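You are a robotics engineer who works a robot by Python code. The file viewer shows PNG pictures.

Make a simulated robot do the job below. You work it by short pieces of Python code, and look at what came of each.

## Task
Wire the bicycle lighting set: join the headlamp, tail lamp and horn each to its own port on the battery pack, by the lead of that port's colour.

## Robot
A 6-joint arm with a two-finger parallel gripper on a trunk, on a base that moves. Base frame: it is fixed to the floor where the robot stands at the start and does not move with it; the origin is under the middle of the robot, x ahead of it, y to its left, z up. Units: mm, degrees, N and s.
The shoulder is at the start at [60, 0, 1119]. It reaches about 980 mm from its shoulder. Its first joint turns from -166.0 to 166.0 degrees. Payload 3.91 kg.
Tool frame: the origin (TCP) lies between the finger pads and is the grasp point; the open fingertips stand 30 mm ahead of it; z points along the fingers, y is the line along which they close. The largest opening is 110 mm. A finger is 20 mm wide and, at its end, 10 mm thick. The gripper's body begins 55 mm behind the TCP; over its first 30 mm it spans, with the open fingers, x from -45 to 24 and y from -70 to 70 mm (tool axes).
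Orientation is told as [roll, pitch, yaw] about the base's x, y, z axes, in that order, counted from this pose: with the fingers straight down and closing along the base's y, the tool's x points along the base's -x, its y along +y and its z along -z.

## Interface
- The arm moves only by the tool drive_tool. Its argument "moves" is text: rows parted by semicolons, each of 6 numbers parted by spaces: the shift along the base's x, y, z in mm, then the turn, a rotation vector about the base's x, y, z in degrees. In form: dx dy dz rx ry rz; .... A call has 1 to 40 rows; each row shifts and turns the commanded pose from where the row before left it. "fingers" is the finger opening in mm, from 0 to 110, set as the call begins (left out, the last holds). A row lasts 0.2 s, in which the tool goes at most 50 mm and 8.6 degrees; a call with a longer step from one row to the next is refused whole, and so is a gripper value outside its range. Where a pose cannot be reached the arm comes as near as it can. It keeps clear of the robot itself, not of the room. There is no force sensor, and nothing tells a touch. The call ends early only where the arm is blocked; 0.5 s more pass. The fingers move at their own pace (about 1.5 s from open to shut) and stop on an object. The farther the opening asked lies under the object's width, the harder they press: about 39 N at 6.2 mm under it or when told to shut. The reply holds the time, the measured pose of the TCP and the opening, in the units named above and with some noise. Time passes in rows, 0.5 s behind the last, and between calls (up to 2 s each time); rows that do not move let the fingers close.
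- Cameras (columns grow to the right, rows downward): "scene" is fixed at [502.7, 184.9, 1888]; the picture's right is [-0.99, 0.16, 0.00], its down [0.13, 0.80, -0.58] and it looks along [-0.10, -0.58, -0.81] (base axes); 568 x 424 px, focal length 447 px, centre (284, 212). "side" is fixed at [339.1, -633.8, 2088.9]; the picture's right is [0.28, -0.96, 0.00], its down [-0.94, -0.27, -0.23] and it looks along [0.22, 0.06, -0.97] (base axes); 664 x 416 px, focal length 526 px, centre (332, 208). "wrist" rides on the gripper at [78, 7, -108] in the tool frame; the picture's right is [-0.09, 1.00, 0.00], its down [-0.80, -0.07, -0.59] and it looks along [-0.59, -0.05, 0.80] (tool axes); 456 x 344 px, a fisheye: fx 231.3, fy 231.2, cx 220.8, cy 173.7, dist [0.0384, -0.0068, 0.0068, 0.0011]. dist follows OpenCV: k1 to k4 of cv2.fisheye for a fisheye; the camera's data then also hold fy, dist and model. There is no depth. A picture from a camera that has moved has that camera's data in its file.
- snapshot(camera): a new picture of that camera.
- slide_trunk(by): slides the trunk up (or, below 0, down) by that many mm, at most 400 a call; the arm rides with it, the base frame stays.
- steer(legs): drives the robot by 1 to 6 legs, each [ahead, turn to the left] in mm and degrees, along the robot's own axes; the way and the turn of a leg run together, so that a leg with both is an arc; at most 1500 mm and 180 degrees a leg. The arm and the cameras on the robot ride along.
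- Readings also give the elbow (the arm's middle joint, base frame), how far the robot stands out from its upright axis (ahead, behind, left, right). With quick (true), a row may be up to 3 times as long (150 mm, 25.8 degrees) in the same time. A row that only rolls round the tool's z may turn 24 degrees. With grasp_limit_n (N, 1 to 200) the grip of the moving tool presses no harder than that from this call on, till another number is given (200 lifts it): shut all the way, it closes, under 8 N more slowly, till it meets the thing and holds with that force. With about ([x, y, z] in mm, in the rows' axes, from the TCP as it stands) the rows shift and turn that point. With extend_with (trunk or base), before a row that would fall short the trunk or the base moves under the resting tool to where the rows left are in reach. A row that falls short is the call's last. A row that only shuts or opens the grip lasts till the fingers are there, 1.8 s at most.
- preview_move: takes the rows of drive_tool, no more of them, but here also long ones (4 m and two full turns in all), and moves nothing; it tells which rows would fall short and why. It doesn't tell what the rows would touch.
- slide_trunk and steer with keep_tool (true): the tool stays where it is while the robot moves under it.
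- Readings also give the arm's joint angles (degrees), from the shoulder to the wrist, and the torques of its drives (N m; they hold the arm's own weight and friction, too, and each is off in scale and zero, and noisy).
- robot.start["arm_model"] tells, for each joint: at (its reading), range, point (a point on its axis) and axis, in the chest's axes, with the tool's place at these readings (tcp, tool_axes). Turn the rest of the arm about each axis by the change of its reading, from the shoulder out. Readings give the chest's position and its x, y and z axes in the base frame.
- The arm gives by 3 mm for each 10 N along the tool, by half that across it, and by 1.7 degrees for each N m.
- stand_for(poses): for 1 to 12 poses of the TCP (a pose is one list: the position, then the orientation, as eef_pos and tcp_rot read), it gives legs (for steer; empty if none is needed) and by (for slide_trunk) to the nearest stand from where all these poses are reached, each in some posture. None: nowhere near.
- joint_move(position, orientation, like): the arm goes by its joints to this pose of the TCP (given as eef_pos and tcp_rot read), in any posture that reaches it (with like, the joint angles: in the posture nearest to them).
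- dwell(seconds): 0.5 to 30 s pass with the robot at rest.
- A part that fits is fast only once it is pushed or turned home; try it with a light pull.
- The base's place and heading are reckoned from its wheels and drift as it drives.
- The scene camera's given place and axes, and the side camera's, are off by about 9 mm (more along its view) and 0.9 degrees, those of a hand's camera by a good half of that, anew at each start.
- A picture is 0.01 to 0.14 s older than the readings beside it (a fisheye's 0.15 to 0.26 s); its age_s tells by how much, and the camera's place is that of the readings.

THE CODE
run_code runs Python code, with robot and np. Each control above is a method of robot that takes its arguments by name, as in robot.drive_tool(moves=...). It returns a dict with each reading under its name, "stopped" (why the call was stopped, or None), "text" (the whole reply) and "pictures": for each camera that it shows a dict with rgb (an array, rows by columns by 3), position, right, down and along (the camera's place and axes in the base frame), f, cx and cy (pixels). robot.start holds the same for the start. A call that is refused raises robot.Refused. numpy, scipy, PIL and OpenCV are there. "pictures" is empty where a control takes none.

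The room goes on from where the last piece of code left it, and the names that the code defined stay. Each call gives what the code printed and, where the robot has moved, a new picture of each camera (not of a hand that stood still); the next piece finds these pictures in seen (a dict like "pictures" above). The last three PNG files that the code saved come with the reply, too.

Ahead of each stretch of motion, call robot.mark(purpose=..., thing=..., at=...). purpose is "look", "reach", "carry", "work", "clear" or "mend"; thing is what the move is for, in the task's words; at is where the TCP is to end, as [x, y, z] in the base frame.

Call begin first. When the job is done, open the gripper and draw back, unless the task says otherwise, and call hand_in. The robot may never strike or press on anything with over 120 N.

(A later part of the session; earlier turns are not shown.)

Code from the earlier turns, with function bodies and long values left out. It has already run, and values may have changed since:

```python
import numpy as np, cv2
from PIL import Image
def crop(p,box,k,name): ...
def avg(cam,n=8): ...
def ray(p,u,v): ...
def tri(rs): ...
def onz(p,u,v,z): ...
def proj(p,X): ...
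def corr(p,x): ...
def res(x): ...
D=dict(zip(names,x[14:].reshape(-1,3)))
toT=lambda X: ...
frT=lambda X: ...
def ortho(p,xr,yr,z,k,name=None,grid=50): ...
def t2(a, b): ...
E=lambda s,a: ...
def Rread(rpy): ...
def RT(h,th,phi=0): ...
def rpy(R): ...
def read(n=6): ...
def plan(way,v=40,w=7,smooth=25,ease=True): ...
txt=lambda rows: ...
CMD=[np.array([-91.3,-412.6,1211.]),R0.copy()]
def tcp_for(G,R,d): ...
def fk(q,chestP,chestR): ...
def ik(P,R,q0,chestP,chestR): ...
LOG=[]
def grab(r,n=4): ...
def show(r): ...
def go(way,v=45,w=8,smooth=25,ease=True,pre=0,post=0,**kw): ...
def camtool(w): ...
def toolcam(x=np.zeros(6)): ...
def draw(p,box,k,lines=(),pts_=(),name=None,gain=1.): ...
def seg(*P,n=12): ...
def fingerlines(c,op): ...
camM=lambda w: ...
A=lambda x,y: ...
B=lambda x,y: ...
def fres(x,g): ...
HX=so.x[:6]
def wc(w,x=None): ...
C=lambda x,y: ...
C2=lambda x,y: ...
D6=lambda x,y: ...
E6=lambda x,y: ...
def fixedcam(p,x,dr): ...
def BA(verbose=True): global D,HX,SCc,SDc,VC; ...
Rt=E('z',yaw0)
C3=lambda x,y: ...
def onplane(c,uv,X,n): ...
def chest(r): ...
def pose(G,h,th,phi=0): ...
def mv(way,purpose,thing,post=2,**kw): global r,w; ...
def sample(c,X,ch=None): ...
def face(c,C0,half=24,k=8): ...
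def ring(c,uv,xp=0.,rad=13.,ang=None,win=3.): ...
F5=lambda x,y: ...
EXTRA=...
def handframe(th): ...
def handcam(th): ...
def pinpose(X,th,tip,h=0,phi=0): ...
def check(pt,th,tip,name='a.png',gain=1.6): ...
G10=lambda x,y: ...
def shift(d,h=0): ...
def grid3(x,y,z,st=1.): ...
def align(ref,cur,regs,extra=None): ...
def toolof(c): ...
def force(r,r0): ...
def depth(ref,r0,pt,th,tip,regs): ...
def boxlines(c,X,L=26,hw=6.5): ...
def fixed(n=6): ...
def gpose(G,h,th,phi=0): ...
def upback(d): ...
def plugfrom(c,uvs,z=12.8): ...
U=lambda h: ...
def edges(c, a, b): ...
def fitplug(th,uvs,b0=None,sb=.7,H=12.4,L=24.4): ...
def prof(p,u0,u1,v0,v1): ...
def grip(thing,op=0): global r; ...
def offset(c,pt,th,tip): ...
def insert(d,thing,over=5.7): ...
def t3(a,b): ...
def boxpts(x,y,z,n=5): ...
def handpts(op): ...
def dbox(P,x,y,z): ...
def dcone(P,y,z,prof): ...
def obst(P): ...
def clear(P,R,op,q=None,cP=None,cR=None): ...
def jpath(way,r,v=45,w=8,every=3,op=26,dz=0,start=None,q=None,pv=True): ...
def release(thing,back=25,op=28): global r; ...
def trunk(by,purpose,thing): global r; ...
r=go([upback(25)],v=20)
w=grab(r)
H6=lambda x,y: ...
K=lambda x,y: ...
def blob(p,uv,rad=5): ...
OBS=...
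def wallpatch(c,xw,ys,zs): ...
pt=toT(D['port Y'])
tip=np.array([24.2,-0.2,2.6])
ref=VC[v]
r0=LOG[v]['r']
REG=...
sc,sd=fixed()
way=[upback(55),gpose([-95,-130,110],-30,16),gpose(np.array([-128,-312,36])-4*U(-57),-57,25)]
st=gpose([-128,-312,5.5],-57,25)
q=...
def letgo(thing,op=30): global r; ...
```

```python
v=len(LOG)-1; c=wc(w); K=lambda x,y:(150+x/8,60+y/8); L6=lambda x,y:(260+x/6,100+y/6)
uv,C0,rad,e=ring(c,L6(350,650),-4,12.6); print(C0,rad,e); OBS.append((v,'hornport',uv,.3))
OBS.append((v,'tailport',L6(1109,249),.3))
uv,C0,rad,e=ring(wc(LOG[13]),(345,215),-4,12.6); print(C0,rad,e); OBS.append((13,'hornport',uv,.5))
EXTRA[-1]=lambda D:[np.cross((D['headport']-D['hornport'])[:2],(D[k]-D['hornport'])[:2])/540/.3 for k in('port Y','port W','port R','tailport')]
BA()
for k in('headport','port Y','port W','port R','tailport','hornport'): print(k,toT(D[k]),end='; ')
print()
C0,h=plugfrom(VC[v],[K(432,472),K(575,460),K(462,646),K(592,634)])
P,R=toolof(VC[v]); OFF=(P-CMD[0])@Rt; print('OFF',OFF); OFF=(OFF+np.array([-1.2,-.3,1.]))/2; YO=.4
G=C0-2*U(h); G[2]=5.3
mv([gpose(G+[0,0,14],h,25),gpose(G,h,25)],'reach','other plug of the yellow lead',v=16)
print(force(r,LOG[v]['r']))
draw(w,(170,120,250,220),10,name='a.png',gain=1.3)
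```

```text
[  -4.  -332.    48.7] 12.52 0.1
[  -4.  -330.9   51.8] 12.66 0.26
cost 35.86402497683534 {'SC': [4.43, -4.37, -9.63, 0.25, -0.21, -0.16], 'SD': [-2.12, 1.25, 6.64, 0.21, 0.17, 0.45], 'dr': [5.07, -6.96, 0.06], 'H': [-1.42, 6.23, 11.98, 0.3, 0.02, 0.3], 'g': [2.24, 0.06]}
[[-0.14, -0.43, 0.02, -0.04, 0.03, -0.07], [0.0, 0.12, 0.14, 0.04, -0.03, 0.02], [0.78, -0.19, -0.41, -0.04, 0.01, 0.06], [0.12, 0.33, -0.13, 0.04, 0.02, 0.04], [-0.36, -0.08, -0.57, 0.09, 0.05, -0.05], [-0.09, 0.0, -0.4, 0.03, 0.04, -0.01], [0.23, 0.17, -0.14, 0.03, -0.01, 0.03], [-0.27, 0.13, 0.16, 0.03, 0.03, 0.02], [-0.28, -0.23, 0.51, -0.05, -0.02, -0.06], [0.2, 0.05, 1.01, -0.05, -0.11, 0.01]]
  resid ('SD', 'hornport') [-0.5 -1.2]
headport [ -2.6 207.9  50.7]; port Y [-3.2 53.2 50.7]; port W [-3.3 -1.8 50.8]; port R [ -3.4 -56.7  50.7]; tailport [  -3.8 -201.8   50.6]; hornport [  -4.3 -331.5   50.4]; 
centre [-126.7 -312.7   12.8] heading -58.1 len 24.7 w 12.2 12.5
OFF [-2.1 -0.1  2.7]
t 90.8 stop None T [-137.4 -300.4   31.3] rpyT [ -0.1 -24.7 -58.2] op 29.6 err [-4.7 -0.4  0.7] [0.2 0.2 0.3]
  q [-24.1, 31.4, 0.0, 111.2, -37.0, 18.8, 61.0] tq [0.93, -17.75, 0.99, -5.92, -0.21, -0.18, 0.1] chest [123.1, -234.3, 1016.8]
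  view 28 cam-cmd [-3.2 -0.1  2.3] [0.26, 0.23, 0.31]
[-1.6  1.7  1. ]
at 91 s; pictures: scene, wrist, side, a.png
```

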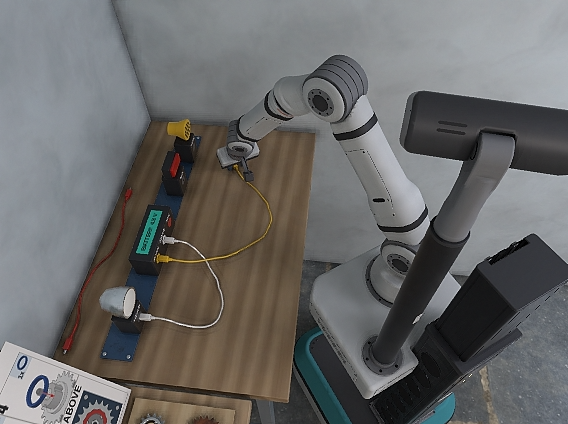

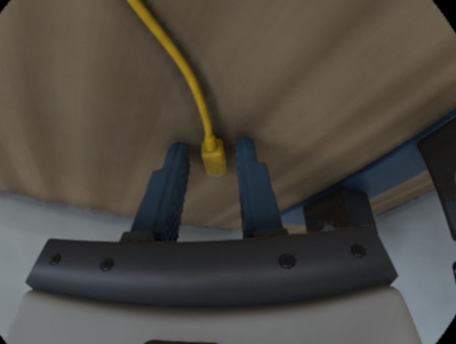

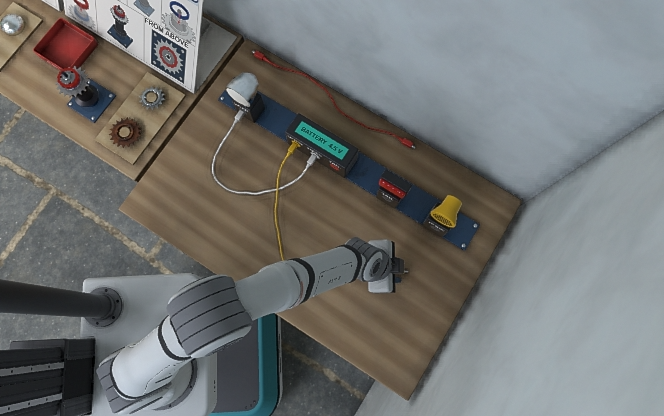

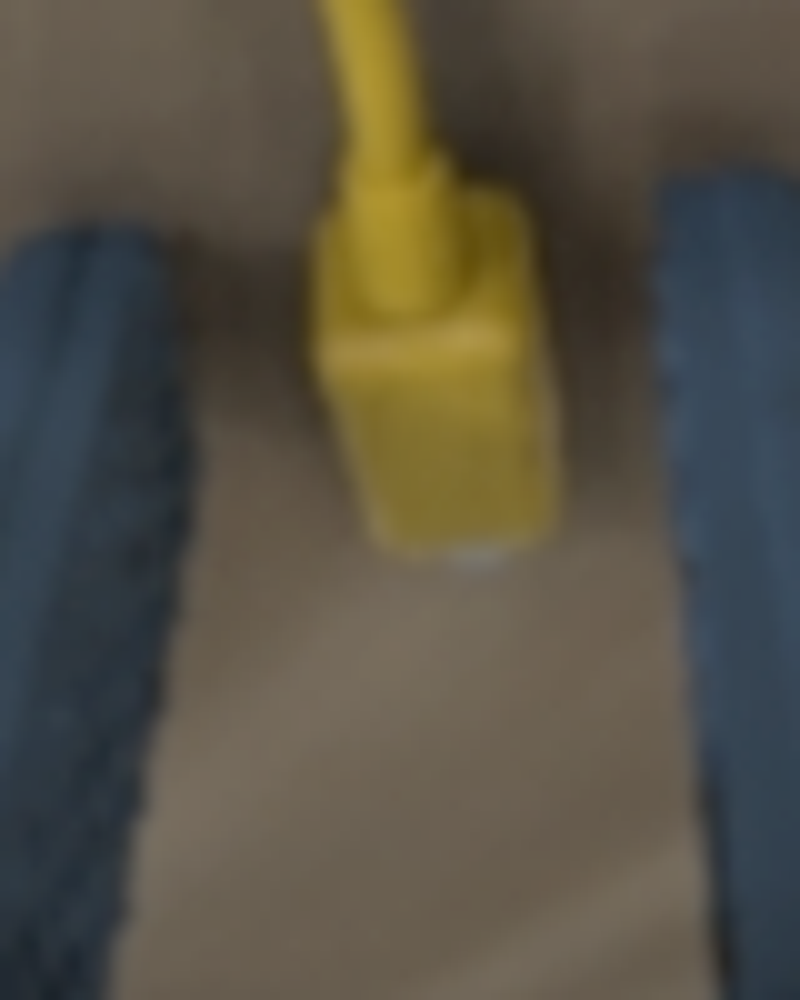

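```python
def cmdcam(i):
    P,R=LOG[i]['cmd']; t=toolcam(HX); q=dict(LOG[i]); q['position']=P+R@t['position']
    for k in('right','down','along'): q[k]=R@t[k]
    return q
def inhand(i,X,th): P,R=LOG[i]['cmd']; return (R@handframe(th)).T@(X-P-30*R[:,2])
for a,b in [(K(527,641),G10(462,551)),(K(503,464),G10(415,345)),(K(533,668),G10(478,570)),(K(560,376),G10(500,186))]:
    X,e=tri([ray(cmdcam(27),*a),ray(cmdcam(28),*b)]); print(inhand(28,X,25),e)
tip,p=fitplug(25,[G10(420,196),G10(415,348),G10(462,551)],1.6)
grip('other plug of the yellow lead'); assert 9<r['opening']<15
tip=np.array([25.,0,1.6]); pt=toT(D['hornport'])
way=[shift([0,0,32]),gpose([-95,-325,56],-20,25),pinpose(pt+[-36,0,2],25,tip),pinpose(pt+[-15,0,0],25,tip)]
mv(way,'carry','yellow lead to the horn',v=35,w=6)
c,T=check(pt,25,tip,gain=1.5)
```

```text
[11.9  0.6  9.1] [0.4, 0.4]
[-11.7   0.5   8.1] [0.3, 0.3]
[20.4  0.8  6.1] [0.6, 0.6]
[-7.2  5.5 -6.3] [0.3, 0.3]
centre a,b 3.1 1.2 pitch -0.0 tip [26.6  0.   1.2] res [ 1.2 -1.3 -0.4 -0.6]
t 91.8 stop None T [-137.4 -300.5   31.3] rpyT [ -0.1 -24.7 -58.2] op 12.0 err [-4.6 -0.5  0.7] [0.2 0.2 0.3]
  q [-24.1, 31.4, 0.0, 111.2, -37.0, 18.8, 61.0] tq [0.53, -17.14, 1.09, -6.51, -0.27, -0.13, 0.19] chest [123.1, -234.3, 1016.8]
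t 95.2 stop None T [ -60.  -331.6   74.5] rpyT [  0.2 -24.8  -0.3] op 12.0 err [-4.6 -0.4  0.4] [0.2 0.2 0.2]
  q [-17.0, 37.2, 0.0, 91.5, 27.4, 34.3, -57.9] tq [0.82, -20.92, 1.43, -7.29, 0.1, -0.29, 0.24] chest [123.1, -234.3, 1016.8]
  view 29 cam-cmd [-2.7 -1.1  1.4] [0.22, 0.13, 0.33]
pin tip [ -20.4 -332.2   49.8] minus port [-16.1  -0.7  -0.6]
at 95 s; pictures: scene, wrist, side, a.png
```

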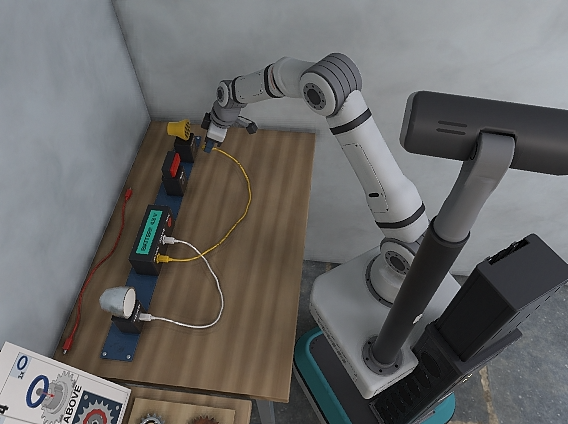

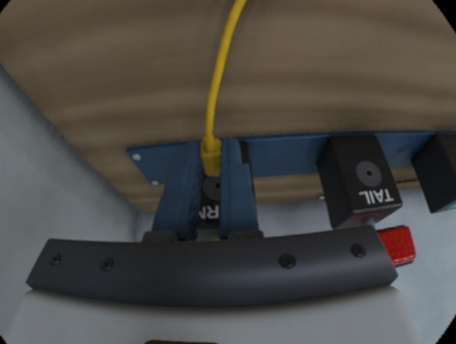

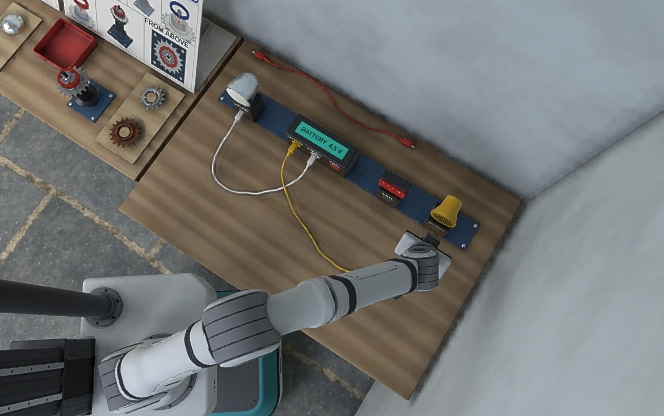

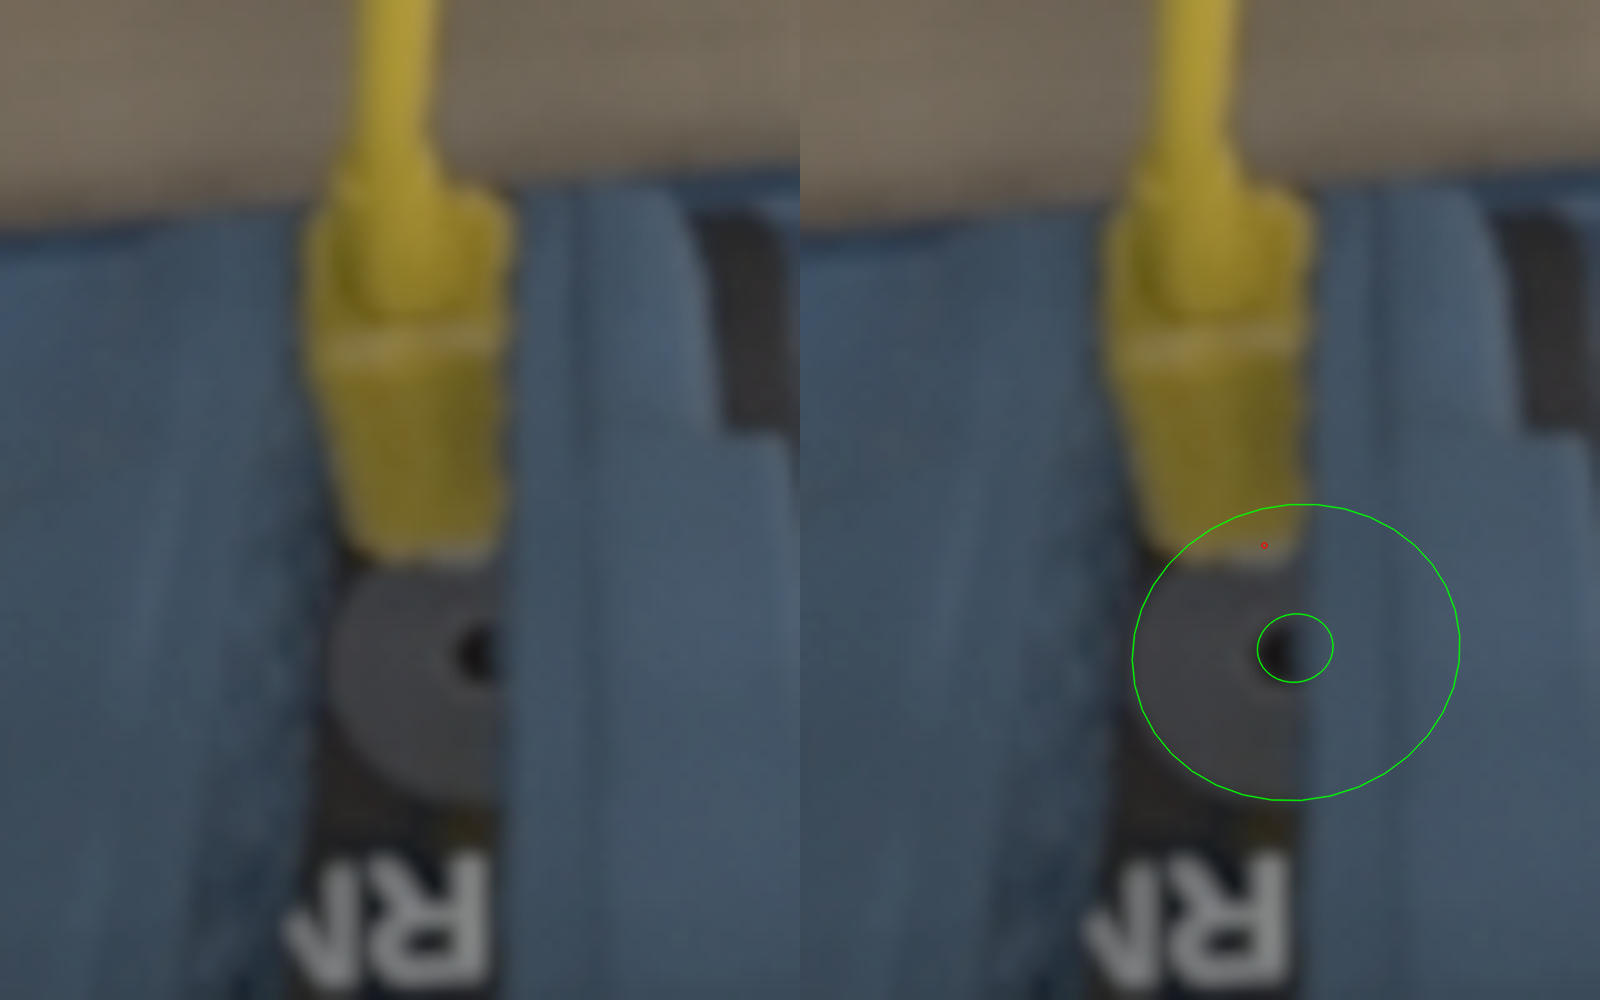

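```python
v=len(LOG)-1; c=wc(w)
uv,C0,rad,e=ring(c,proj(c,D['tailport'])[0],-3.8,12.6); print(C0,rad,e); OBS.append((v,'tailport',uv,.25))
uv,C0,rad,e=ring(c,G10(484,655),-4.2,12.6,ang=np.arange(88,205,4),win=2); print(C0,rad,e,uv,G10(484,655)); OBS.append((v,'hornport',G10(484,655),.3))
OBS.append((v,'screw R front',blob(w,(136,157),3),.5))
BA(False); pt=toT(D['hornport']); tip=np.array([24.7,0,2.0]); d=offset(VC[v],pt,25,tip); print(pt,d)
ref=VC[v]; r0=LOG[v]['r']
assert abs(d[1])<2 and abs(d[2])<2
insert(d,'yellow plug into the horn',over=7)
REG=[grid3(-3.8,(-224,-178),(36,80)),grid3(-4.2,(-345,-320),(64,79),.6),grid3((0,22),(-424,-400),7,.6),grid3((-8,4),(-300,-230),3),grid3((70,82),(-300,-240),5),grid3(-3.8,(-232,-170),(0,15))]
ex=(slice(180,224),slice(204,218))
depth(ref,r0,pt,25,tip,REG); c,T=check(pt,25,tip,gain=1.5)
```

```text
[  -3.8 -202.    51.2] 12.62 0.09
[  -4.2 -332.3   51.4] 12.25 0.09 (np.float64(218.52150062880037), np.float64(186.00455140482637)) (218.4, 185.5)
[  -4.  -332.2   50.3] [16.7 -0.1  0.6]
t 97.4 stop None T [ -34.1 -331.3   74.9] rpyT [  0.5 -24.   -0.2] op 12.0 err [-13.7   0.    0.2] [0.5 1.  0.4]
  q [-18.7, 40.4, 0.0, 85.4, 23.8, 37.2, -52.7] tq [-5.28, -23.1, 1.28, -15.33, 2.16, -3.22, 0.21] chest [120.9, -232.4, 1016.2]
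  view 30 cam-cmd [-11.   -0.5   1. ] [0.48, 1.1, 0.47]
  regs 6 tip-port [9.1 0.5 0.2] F [20.1 -1.4  1.7]
pin tip [   5.4 -331.6   49.8] minus port [ 9.4  0.6 -0.5]
at 97 s; pictures: scene, wrist, side, a.png
```

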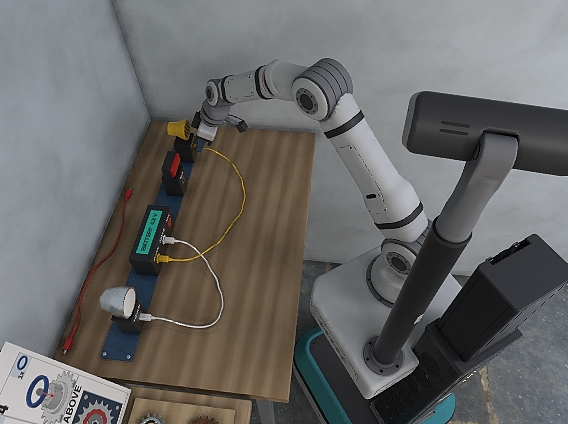

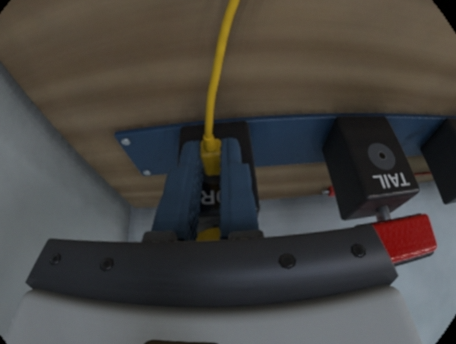

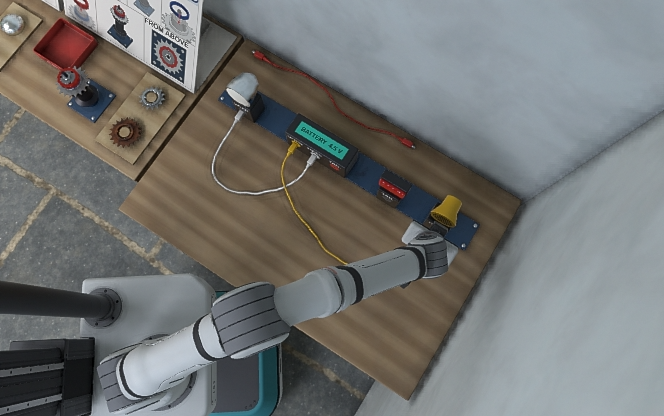

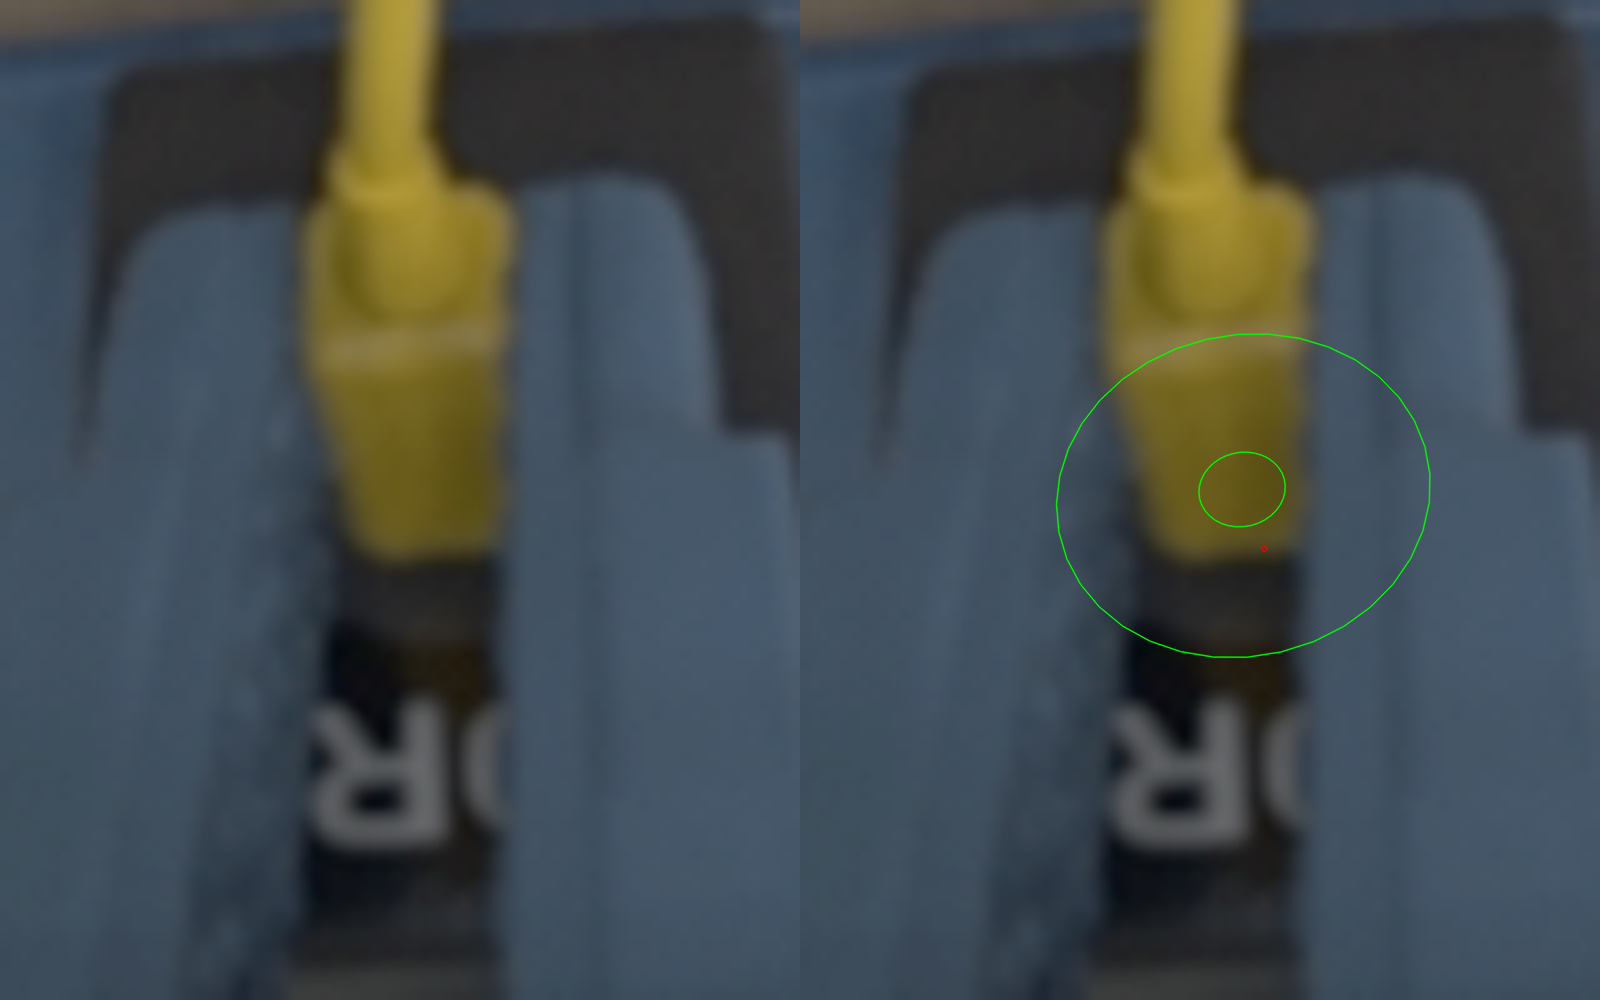

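```python
mv([shift([-11.8,0,0])],'work','yellow plug in the horn, light pull',v=6,ease=False)
depth(ref,r0,pt,25,tip,REG)
sc,sd=fixed(); ortho(sd,(100,200),(-220,-80),7,8,'a.png',10); ortho(sd,(-370,210),(-490,350),4,1.5,'b.png')
print(toT(D['red R']),toT(D['tBR']))
```

```text
t 98.3 stop None T [ -34.  -330.8   74.4] rpyT [  0.2 -25.2  -0. ] op 12.0 err [-1.7  0.5 -0.3] [ 0.2 -0.2  0.5]
  q [-18.5, 39.5, 0.0, 87.2, 26.1, 35.4, -55.0] tq [4.42, -22.18, 1.43, -5.42, -0.72, 0.43, 0.11] chest [122.9, -235.2, 1017.8]
  view 31 cam-cmd [ 0.6 -0.5  1. ] [0.19, -0.23, 0.37]
  regs 6 tip-port [9.1 0.5 0.4] F [-8.6 -0.9  2.4]
[ 158.3 -168.4    8.1] [ 182.  -480.6   -0.1]
at 98 s; pictures: scene, wrist, side, a.png, b.png
```

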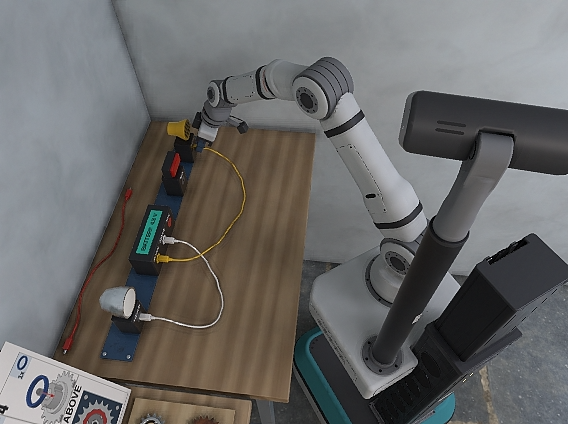

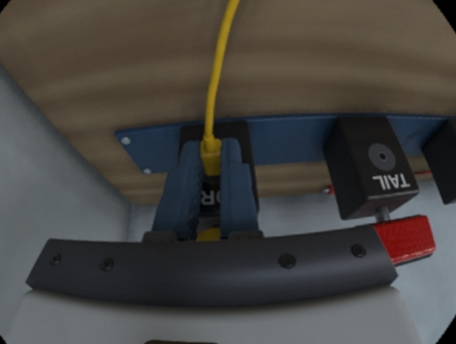

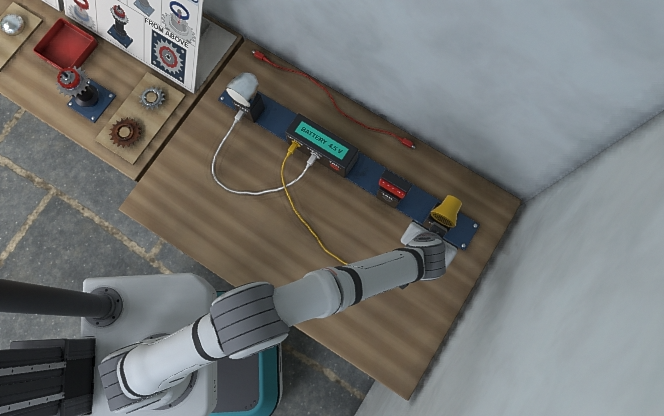

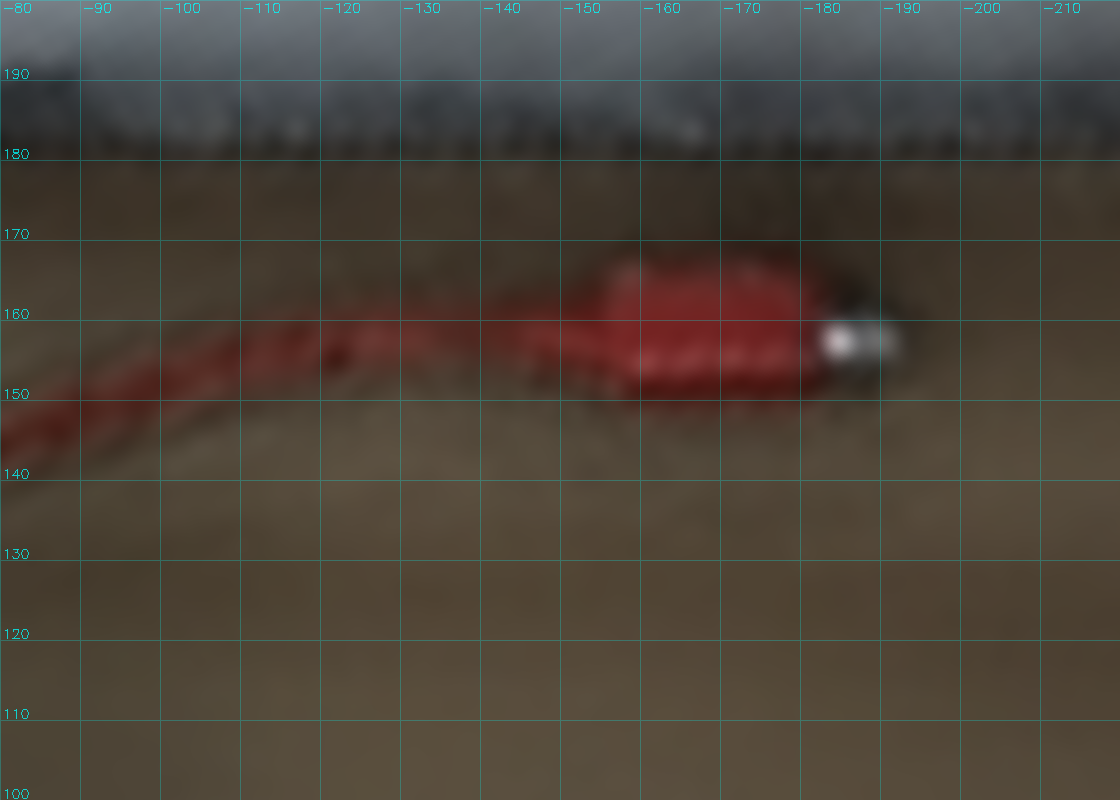

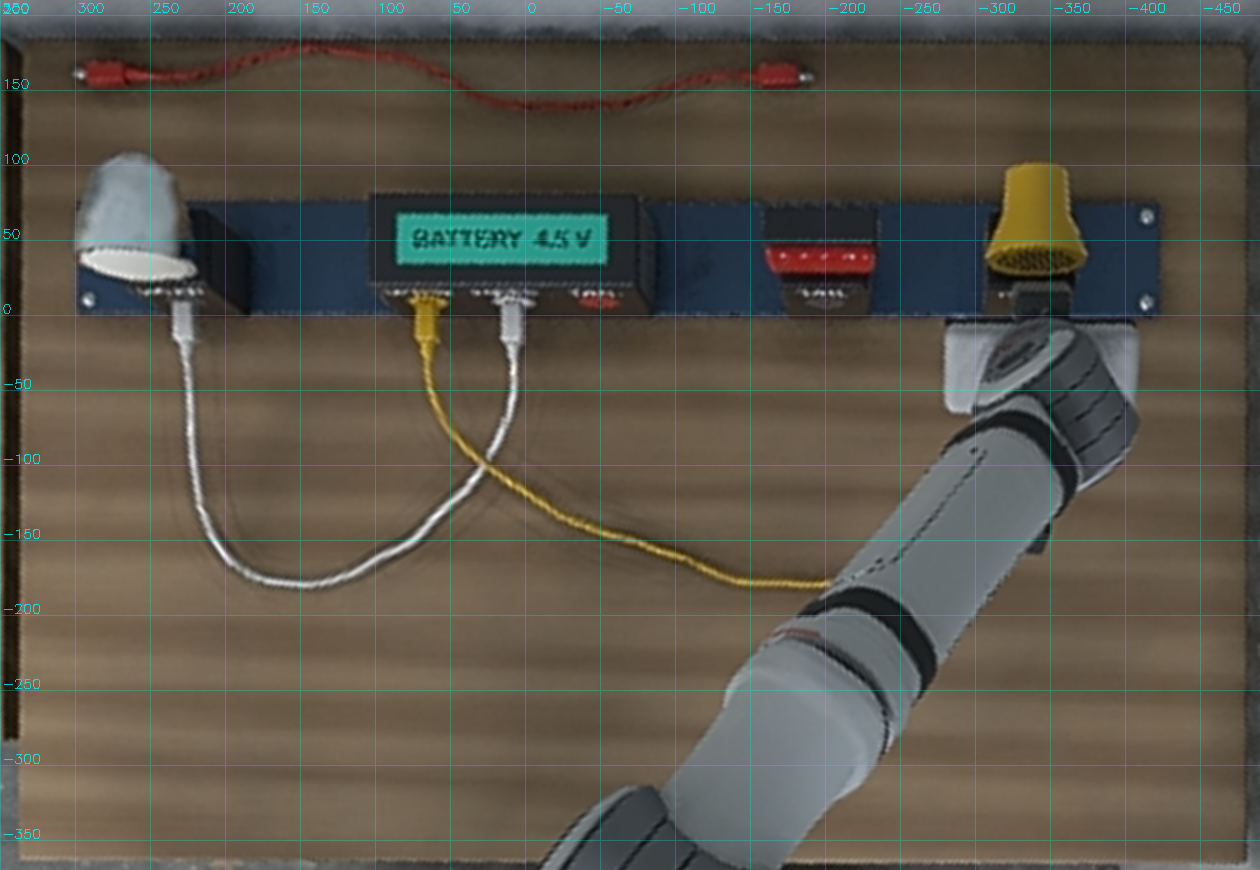

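```python
_ob=obst
def obst(P):
    o=_ob(P); o['wall']=190-P[:,0]; return o
OFF=np.array([-1.2,-0.3,1.4])
Gr=np.array([157.5,-166.5,7.]); ax=np.array([np.sin(np.radians(20)),0,-np.cos(np.radians(20))])
way=[upback(70),gpose([-45,-270,175],-25,15,4),gpose([70,-190,185],-72,6,14),gpose([140,-166,120],-90,3,20),gpose(Gr-36*ax,-90,3,20)]
q=jpath(way,r,op=24,every=2,v=42)
print(clear(*pose(Gr,-90,3,20),24))
```

```text
0 [ -21.2 -331.4   50.9] [-19.0, 39.0, 87.0, 25.0, 35.0, -54.0] 0.0 [(9.2, 'fing', 'hornpost'), (110.3, 'rwall')]
2 [ -44.2 -327.5  104.8] [-18.0, 33.0, 89.0, 22.0, 40.0, -50.0] 0.0 [(33.5, 'fing', 'horn'), (115.4, 'rwall')]
4 [ -46.  -296.1  146.9] [-22.0, 29.0, 88.0, 12.0, 46.0, -24.0] 0.0 [(39.1, 'fing', 'horn'), (154.1, 'rwall')]
6 [ -32.  -262.3  173.7] [-27.0, 29.0, 83.0, 6.0, 54.0, -0.0] 0.0 [(49.3, 'fing', 'tail'), (189.9, 'rwall')]
8 [   5.7 -235.2  177.9] [-30.0, 32.0, 77.0, 5.0, 57.0, 20.0] 0.0 [(43.7, 'fing', 'tail'), (200.3, 'wall')]
10 [  44.4 -208.3  181.3] [-34.0, 36.0, 69.0, 4.0, 60.0, 40.0] 0.0 [(44.4, 'fing', 'tail'), (161.7, 'wall')]
12 [  90.1 -183.4  165.2] [-37.0, 42.0, 62.0, 4.0, 60.0, 59.0] 0.0 [(42.6, 'fing', 'tail'), (121.8, 'wall')]
14 [ 138.7 -167.   105.4] [-40.0, 49.0, 58.0, 3.0, 53.0, 74.0] 0.0 [(26.4, 'rail', 'wall'), (85.6, 'wall')]
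16 [ 146.1 -166.2   43.2] [-40.0, 53.0, 60.0, 3.0, 46.0, 75.0] 0.0 [(16.6, 'body', 'tail'), (79.0, 'wall')]
17 [ 146.4 -166.2   39.4] [-40.0, 53.0, 61.0, 3.0, 46.0, 75.0] 0.0 [(15.2, 'body', 'tail'), (78.8, 'wall')]
every row is in reach
[(6.6, 'rail', 'wall')]
at 98 s; pictures: scene, wrist, side
```

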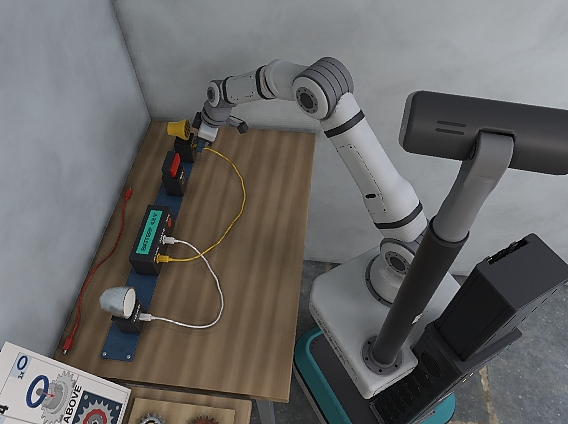

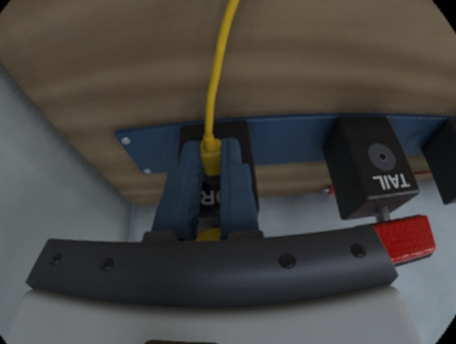

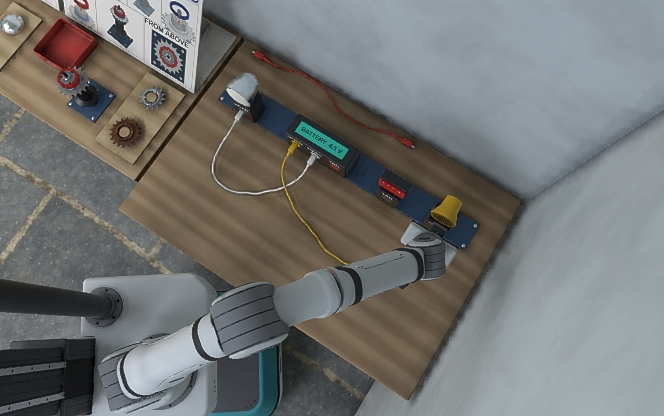

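```python
letgo('yellow plug in the horn',24)
way[-1]=gpose([148,-166.5,42],-90,3,20)
mv(way,'reach','red lead',v=40,w=7.5)
draw(w,(140,80,300,220),7,name='a.png',gain=1.4)
```

```text
t 99.1 stop None T [ -36.5 -331.3   76.2] rpyT [  0.2 -24.7  -0.1] op 23.8 err [-4.2 -0.   1.5] [0.2 0.3 0.4]
  q [-18.3, 39.4, 0.0, 87.2, 25.3, 35.7, -54.5] tq [0.74, -21.14, 1.3, -7.88, -0.07, -0.09, 0.13] chest [122.9, -233.7, 1016.8]
t 103.4 stop None T [ 135.2 -163.7   67.7] rpyT [ 20.2  -2.8 -91.3] op 23.8 err [-3.7  0.9 -1.1] [ 0.  -0.2  0.1]
  q [-39.8, 53.3, 0.0, 60.5, 2.9, 45.9, 74.4] tq [0.37, -25.76, 1.5, -7.93, -0.04, -0.35, 0.13] chest [123.0, -233.7, 1016.7]
  view 32 cam-cmd [-1.9 -0.4  0.4] [-0.04, -0.15, 0.08]
at 103 s; pictures: scene, wrist, side, a.png
```

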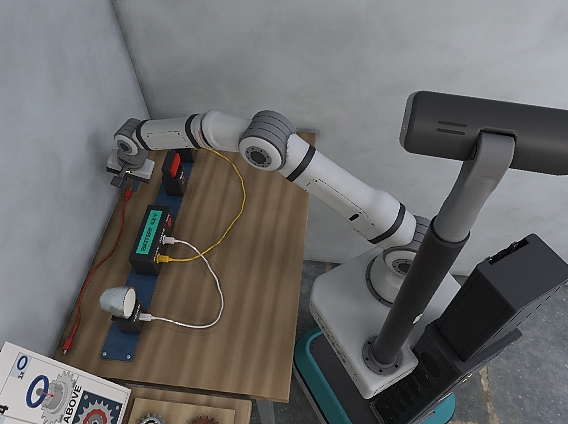

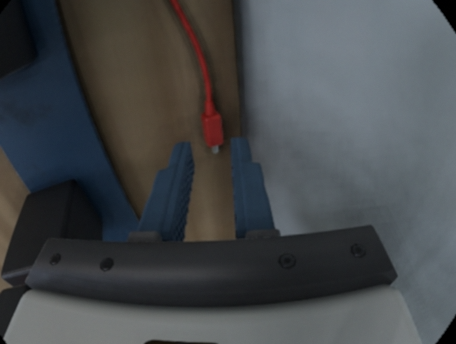

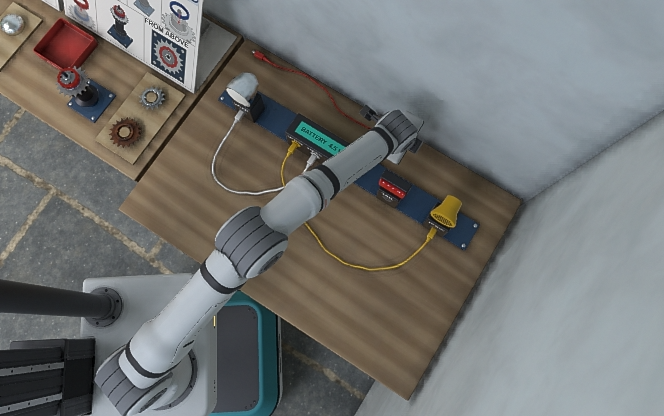

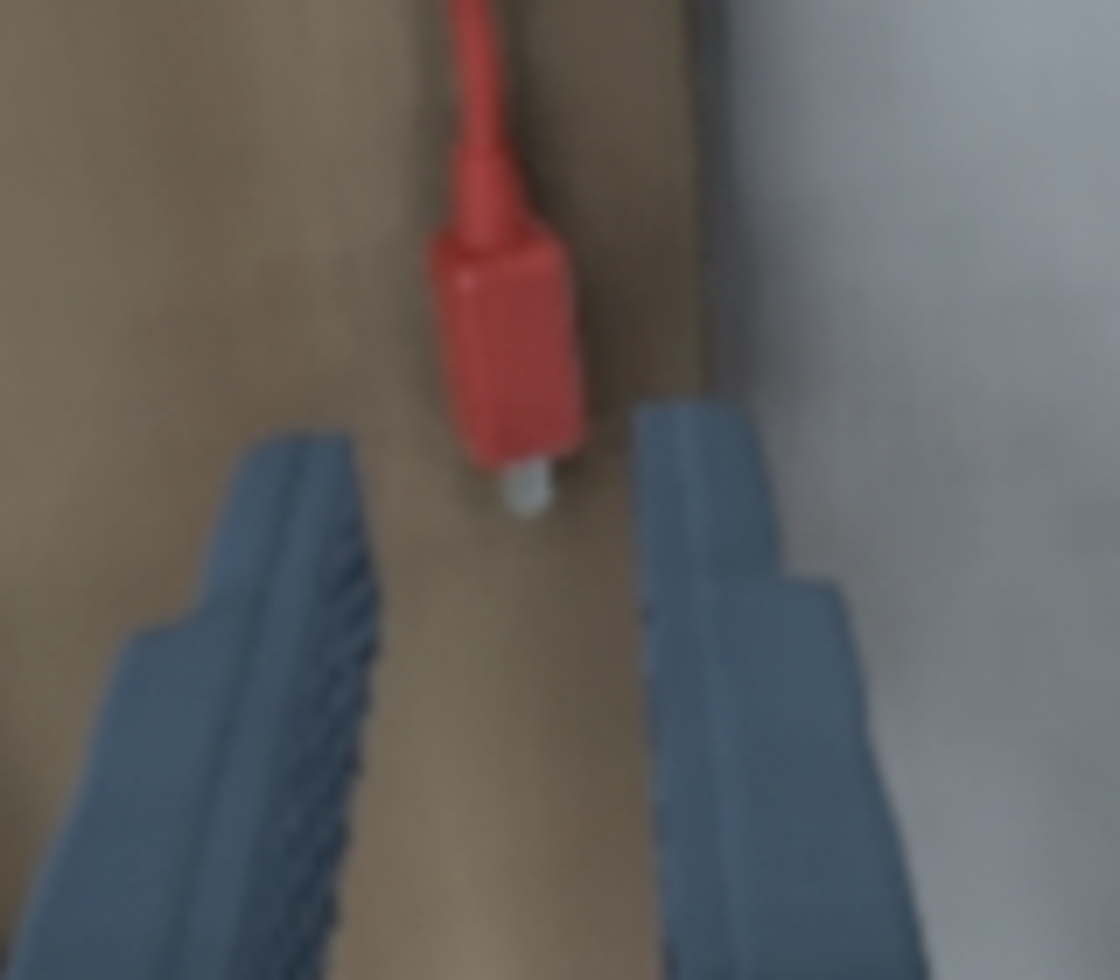

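```python
v=len(LOG)-1; K=lambda x,y:(140+x/7,80+y/7)
cc=cmdcam(v); cc['position']=cc['position']+Rt@OFF
for c in(wc(w),cc):
    C0,h=plugfrom(c,[K(462,280),K(568,258),K(490,470),K(585,443)]); print('pin',toT(onz(c,*K(529,520),857)),'relief',toT(onz(c,*K(481,150),858)),'edge',toT(onz(c,*K(700,250),850)),toT(onz(c,*K(690,20),850)),'plate',toT(onz(c,81,100,855)),toT(onz(c,110,166,855)))
print('plate from view 20',toT(onz(VC[20],*(140+915/7,40+400/7),855)))
def box3(c,C0,h,L=25,hw=6.5,phi=0):
    M=E('z',h)@E('x',phi); o=[]
    for x in(-L/2,L/2): o.append((proj(c,frT(C0+seg([x,-hw,-hw],[x,hw,-hw],[x,hw,hw],[x,-hw,hw],[x,-hw,-hw])@M.T)),(0,255,0)))
    return o
draw(w,(180,90,250,170),12,box3(cc,np.array([C0[0],C0[1],6.5]),h),name='a.png',gain=1.4)
```

```text
centre [ 159.  -168.    12.8] heading -90.5 len 23.2 w 11.6 11.3
pin [ 158.4 -191.7    7. ] relief [ 158.4 -144.6    8. ] edge [ 185.1 -166.1    0. ] [ 185.7 -138.1    0. ] plate [  74.  -119.6    5. ] [  75.  -174.9    5. ]
centre [ 159.8 -168.5   12.8] heading -90.6 len 23.3 w 11.6 11.3
pin [ 159.1 -192.3    7. ] relief [ 159.2 -144.9    8. ] edge [ 186.  -166.5    0. ] [ 186.6 -138.3    0. ] plate [  74.3 -119.7    5. ] [  75.2 -175.3    5. ]
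plate from view 20 [ 77.1 276.1   5. ]
at 103 s; pictures: a.png
```

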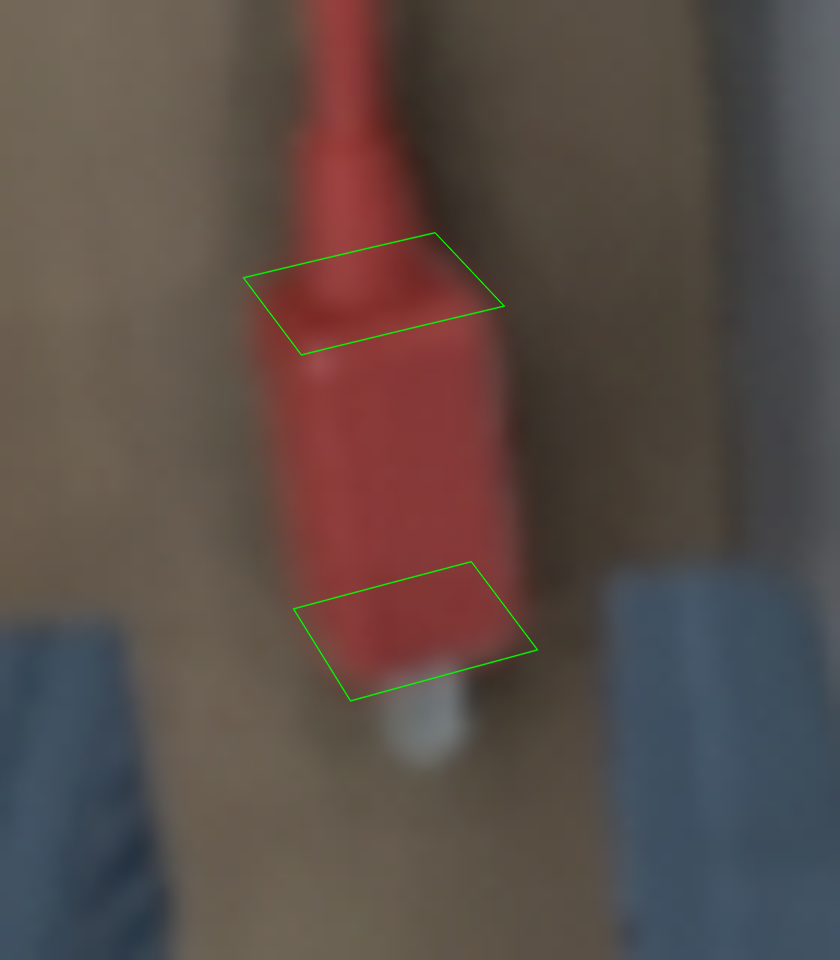

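```python
Gr=np.array([158.9,-167.,9.0])
mv([gpose(Gr-18*ax,-90.5,3,20),gpose(Gr,-90.5,3,20)],'reach','red lead',v=14)
print(force(r,LOG[v]['r']))
for a,b in [(K(529,520),None)]: pass
cc=cmdcam(len(LOG)-1); cc['position']=cc['position']+Rt@OFF
Image.fromarray(np.hstack([draw(w,(170,120,250,220),10,gain=1.5),draw(w,(170,120,250,220),10,box3(cc,np.array([159.6,-168.5,6.5]),-90.5),gain=1.5)])).save('a.png')
```

```text
t 105.1 stop None T [ 144.6 -165.6   35.5] rpyT [ 20.1  -2.8 -91.7] op 23.7 err [-5.3 -0.6 -0.3] [ 0.  -0.1  0.2]
  q [-40.0, 57.0, 0.0, 58.4, 2.6, 44.4, 75.1] tq [0.23, -24.47, 0.96, -7.9, -0.01, -0.3, 0.11] chest [122.8, -233.6, 1016.8]
  view 33 cam-cmd [-3.1 -1.5 -0.4] [0.05, -0.09, 0.26]
[ 0.3  0.1 -1. ]
at 105 s; pictures: scene, wrist, side, a.png
```

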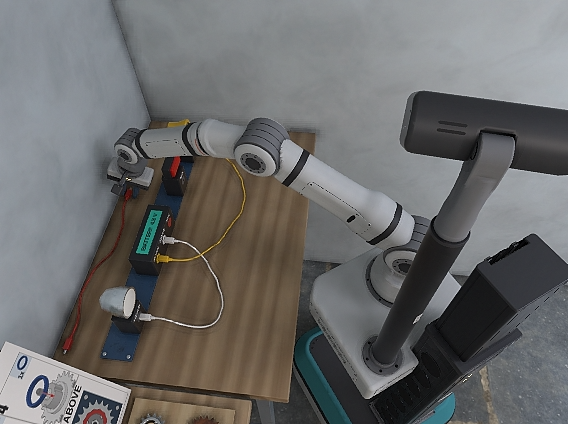

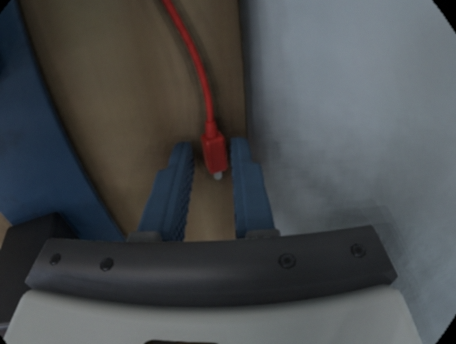

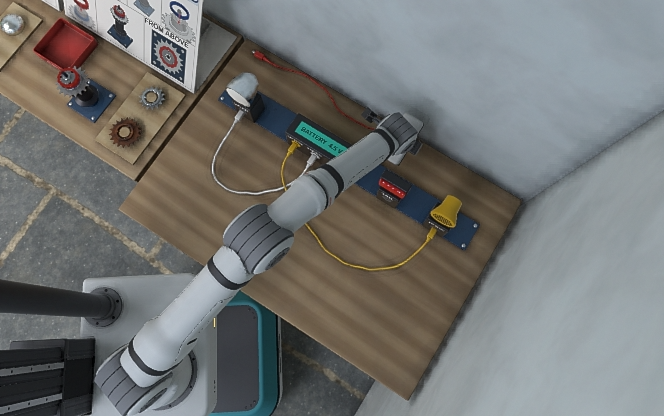

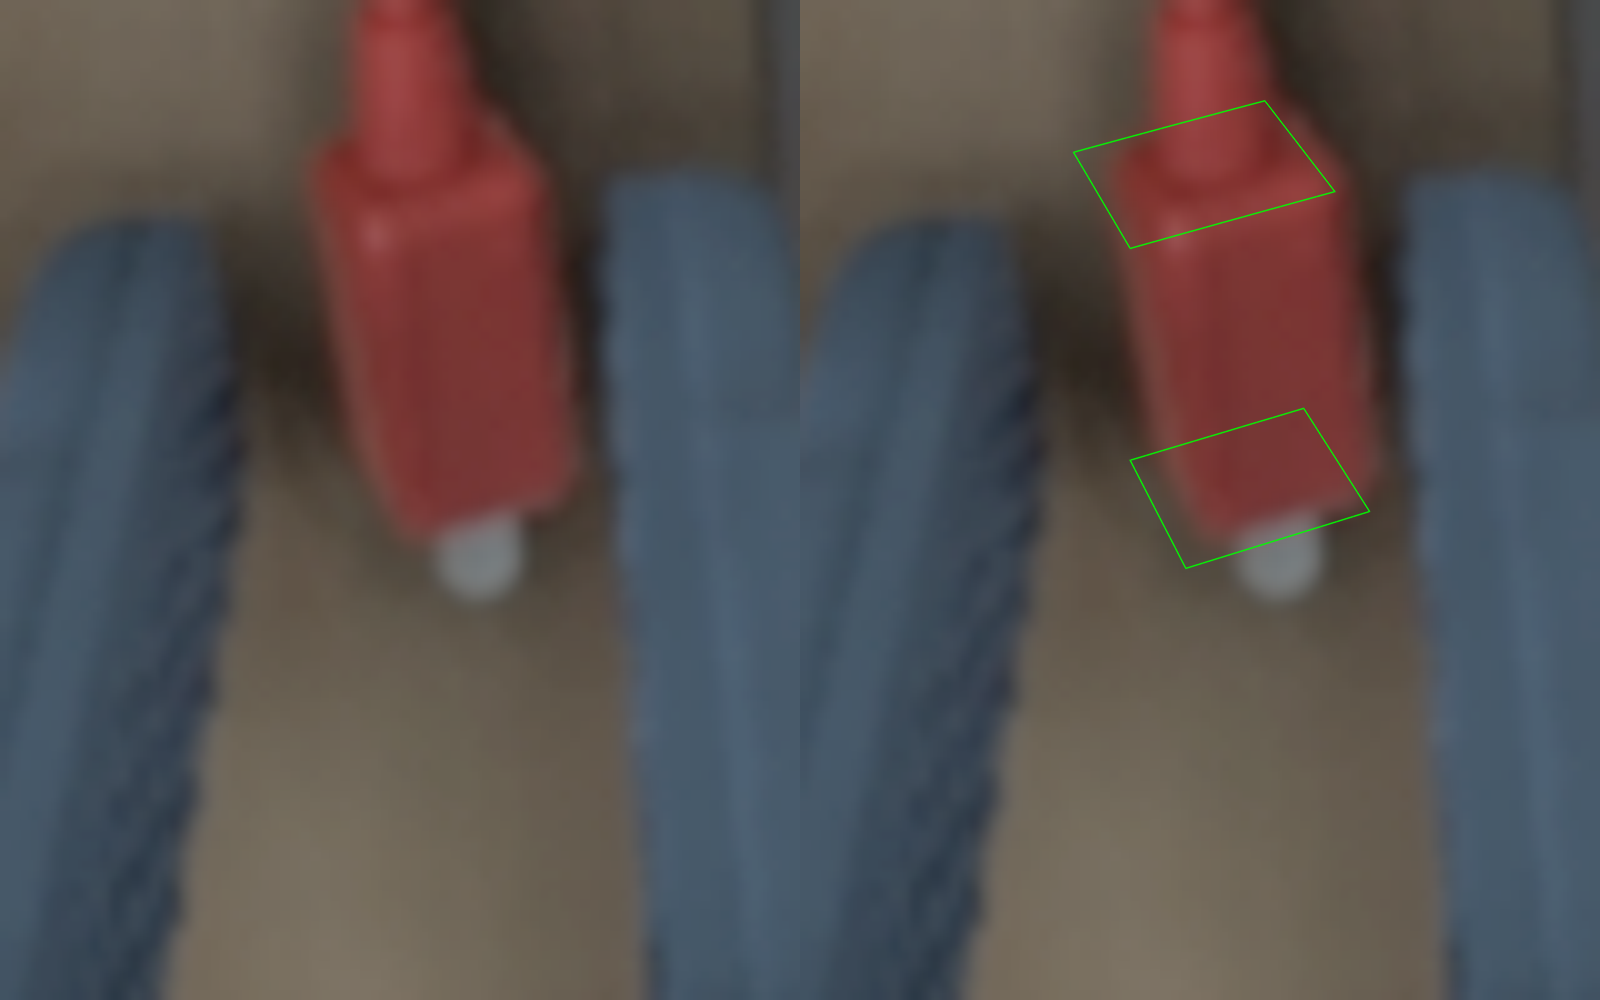

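```python
mv([shift([0.8,0,-2.3])],'reach','red lead',v=3,ease=False,post=0,fingers=19.5); print(force(r,LOG[32]['r']))
robot.mark(purpose='reach',thing='red lead',at=[float(x) for x in CMD[0]])
r=robot.drive_tool(moves='0 0 0 0 0 0; 0 0 0 0 0 0',fingers=0); show(r); w=grab(r); w['cmd']=(CMD[0].copy(),CMD[1].copy()); print(force(r,LOG[32]['r']))
Image.fromarray(np.hstack([draw(LOG[-2],(170,120,250,220),10,gain=1.5),draw(w,(170,120,250,220),10,gain=1.5)])).save('a.png')
```

```text
t 105.9 stop None T [ 145.  -165.    35.9] rpyT [ 20.   -2.9 -91.6] op 19.7 err [-5.7 -0.   2.4] [-0.1  0.   0.3]
  q [-40.0, 57.3, 0.0, 57.9, 2.6, 44.7, 75.1] tq [-0.21, -22.68, 0.74, -7.65, 0.05, -0.54, 0.13] chest [122.5, -233.4, 1016.8]
  view 34 cam-cmd [-4.1 -0.8  3.5] [0.06, 0.07, 0.23]
[ 2.3  0.1 -3.4]
t 106.9 stop None T [ 145.1 -165.    35.9] rpyT [ 20.4  -2.7 -91.6] op 13.3 err [-5.6 -0.1  2.4] [ 0.1 -0.4  0.3]
  q [-40.0, 57.1, 0.0, 58.5, 2.9, 43.9, 74.8] tq [0.03, -22.85, 1.13, -6.98, -0.03, -0.37, 0.16] chest [122.5, -233.4, 1016.8]
[ 1.6 -0.1 -3.7]
at 107 s; pictures: scene, wrist, side, a.png
```

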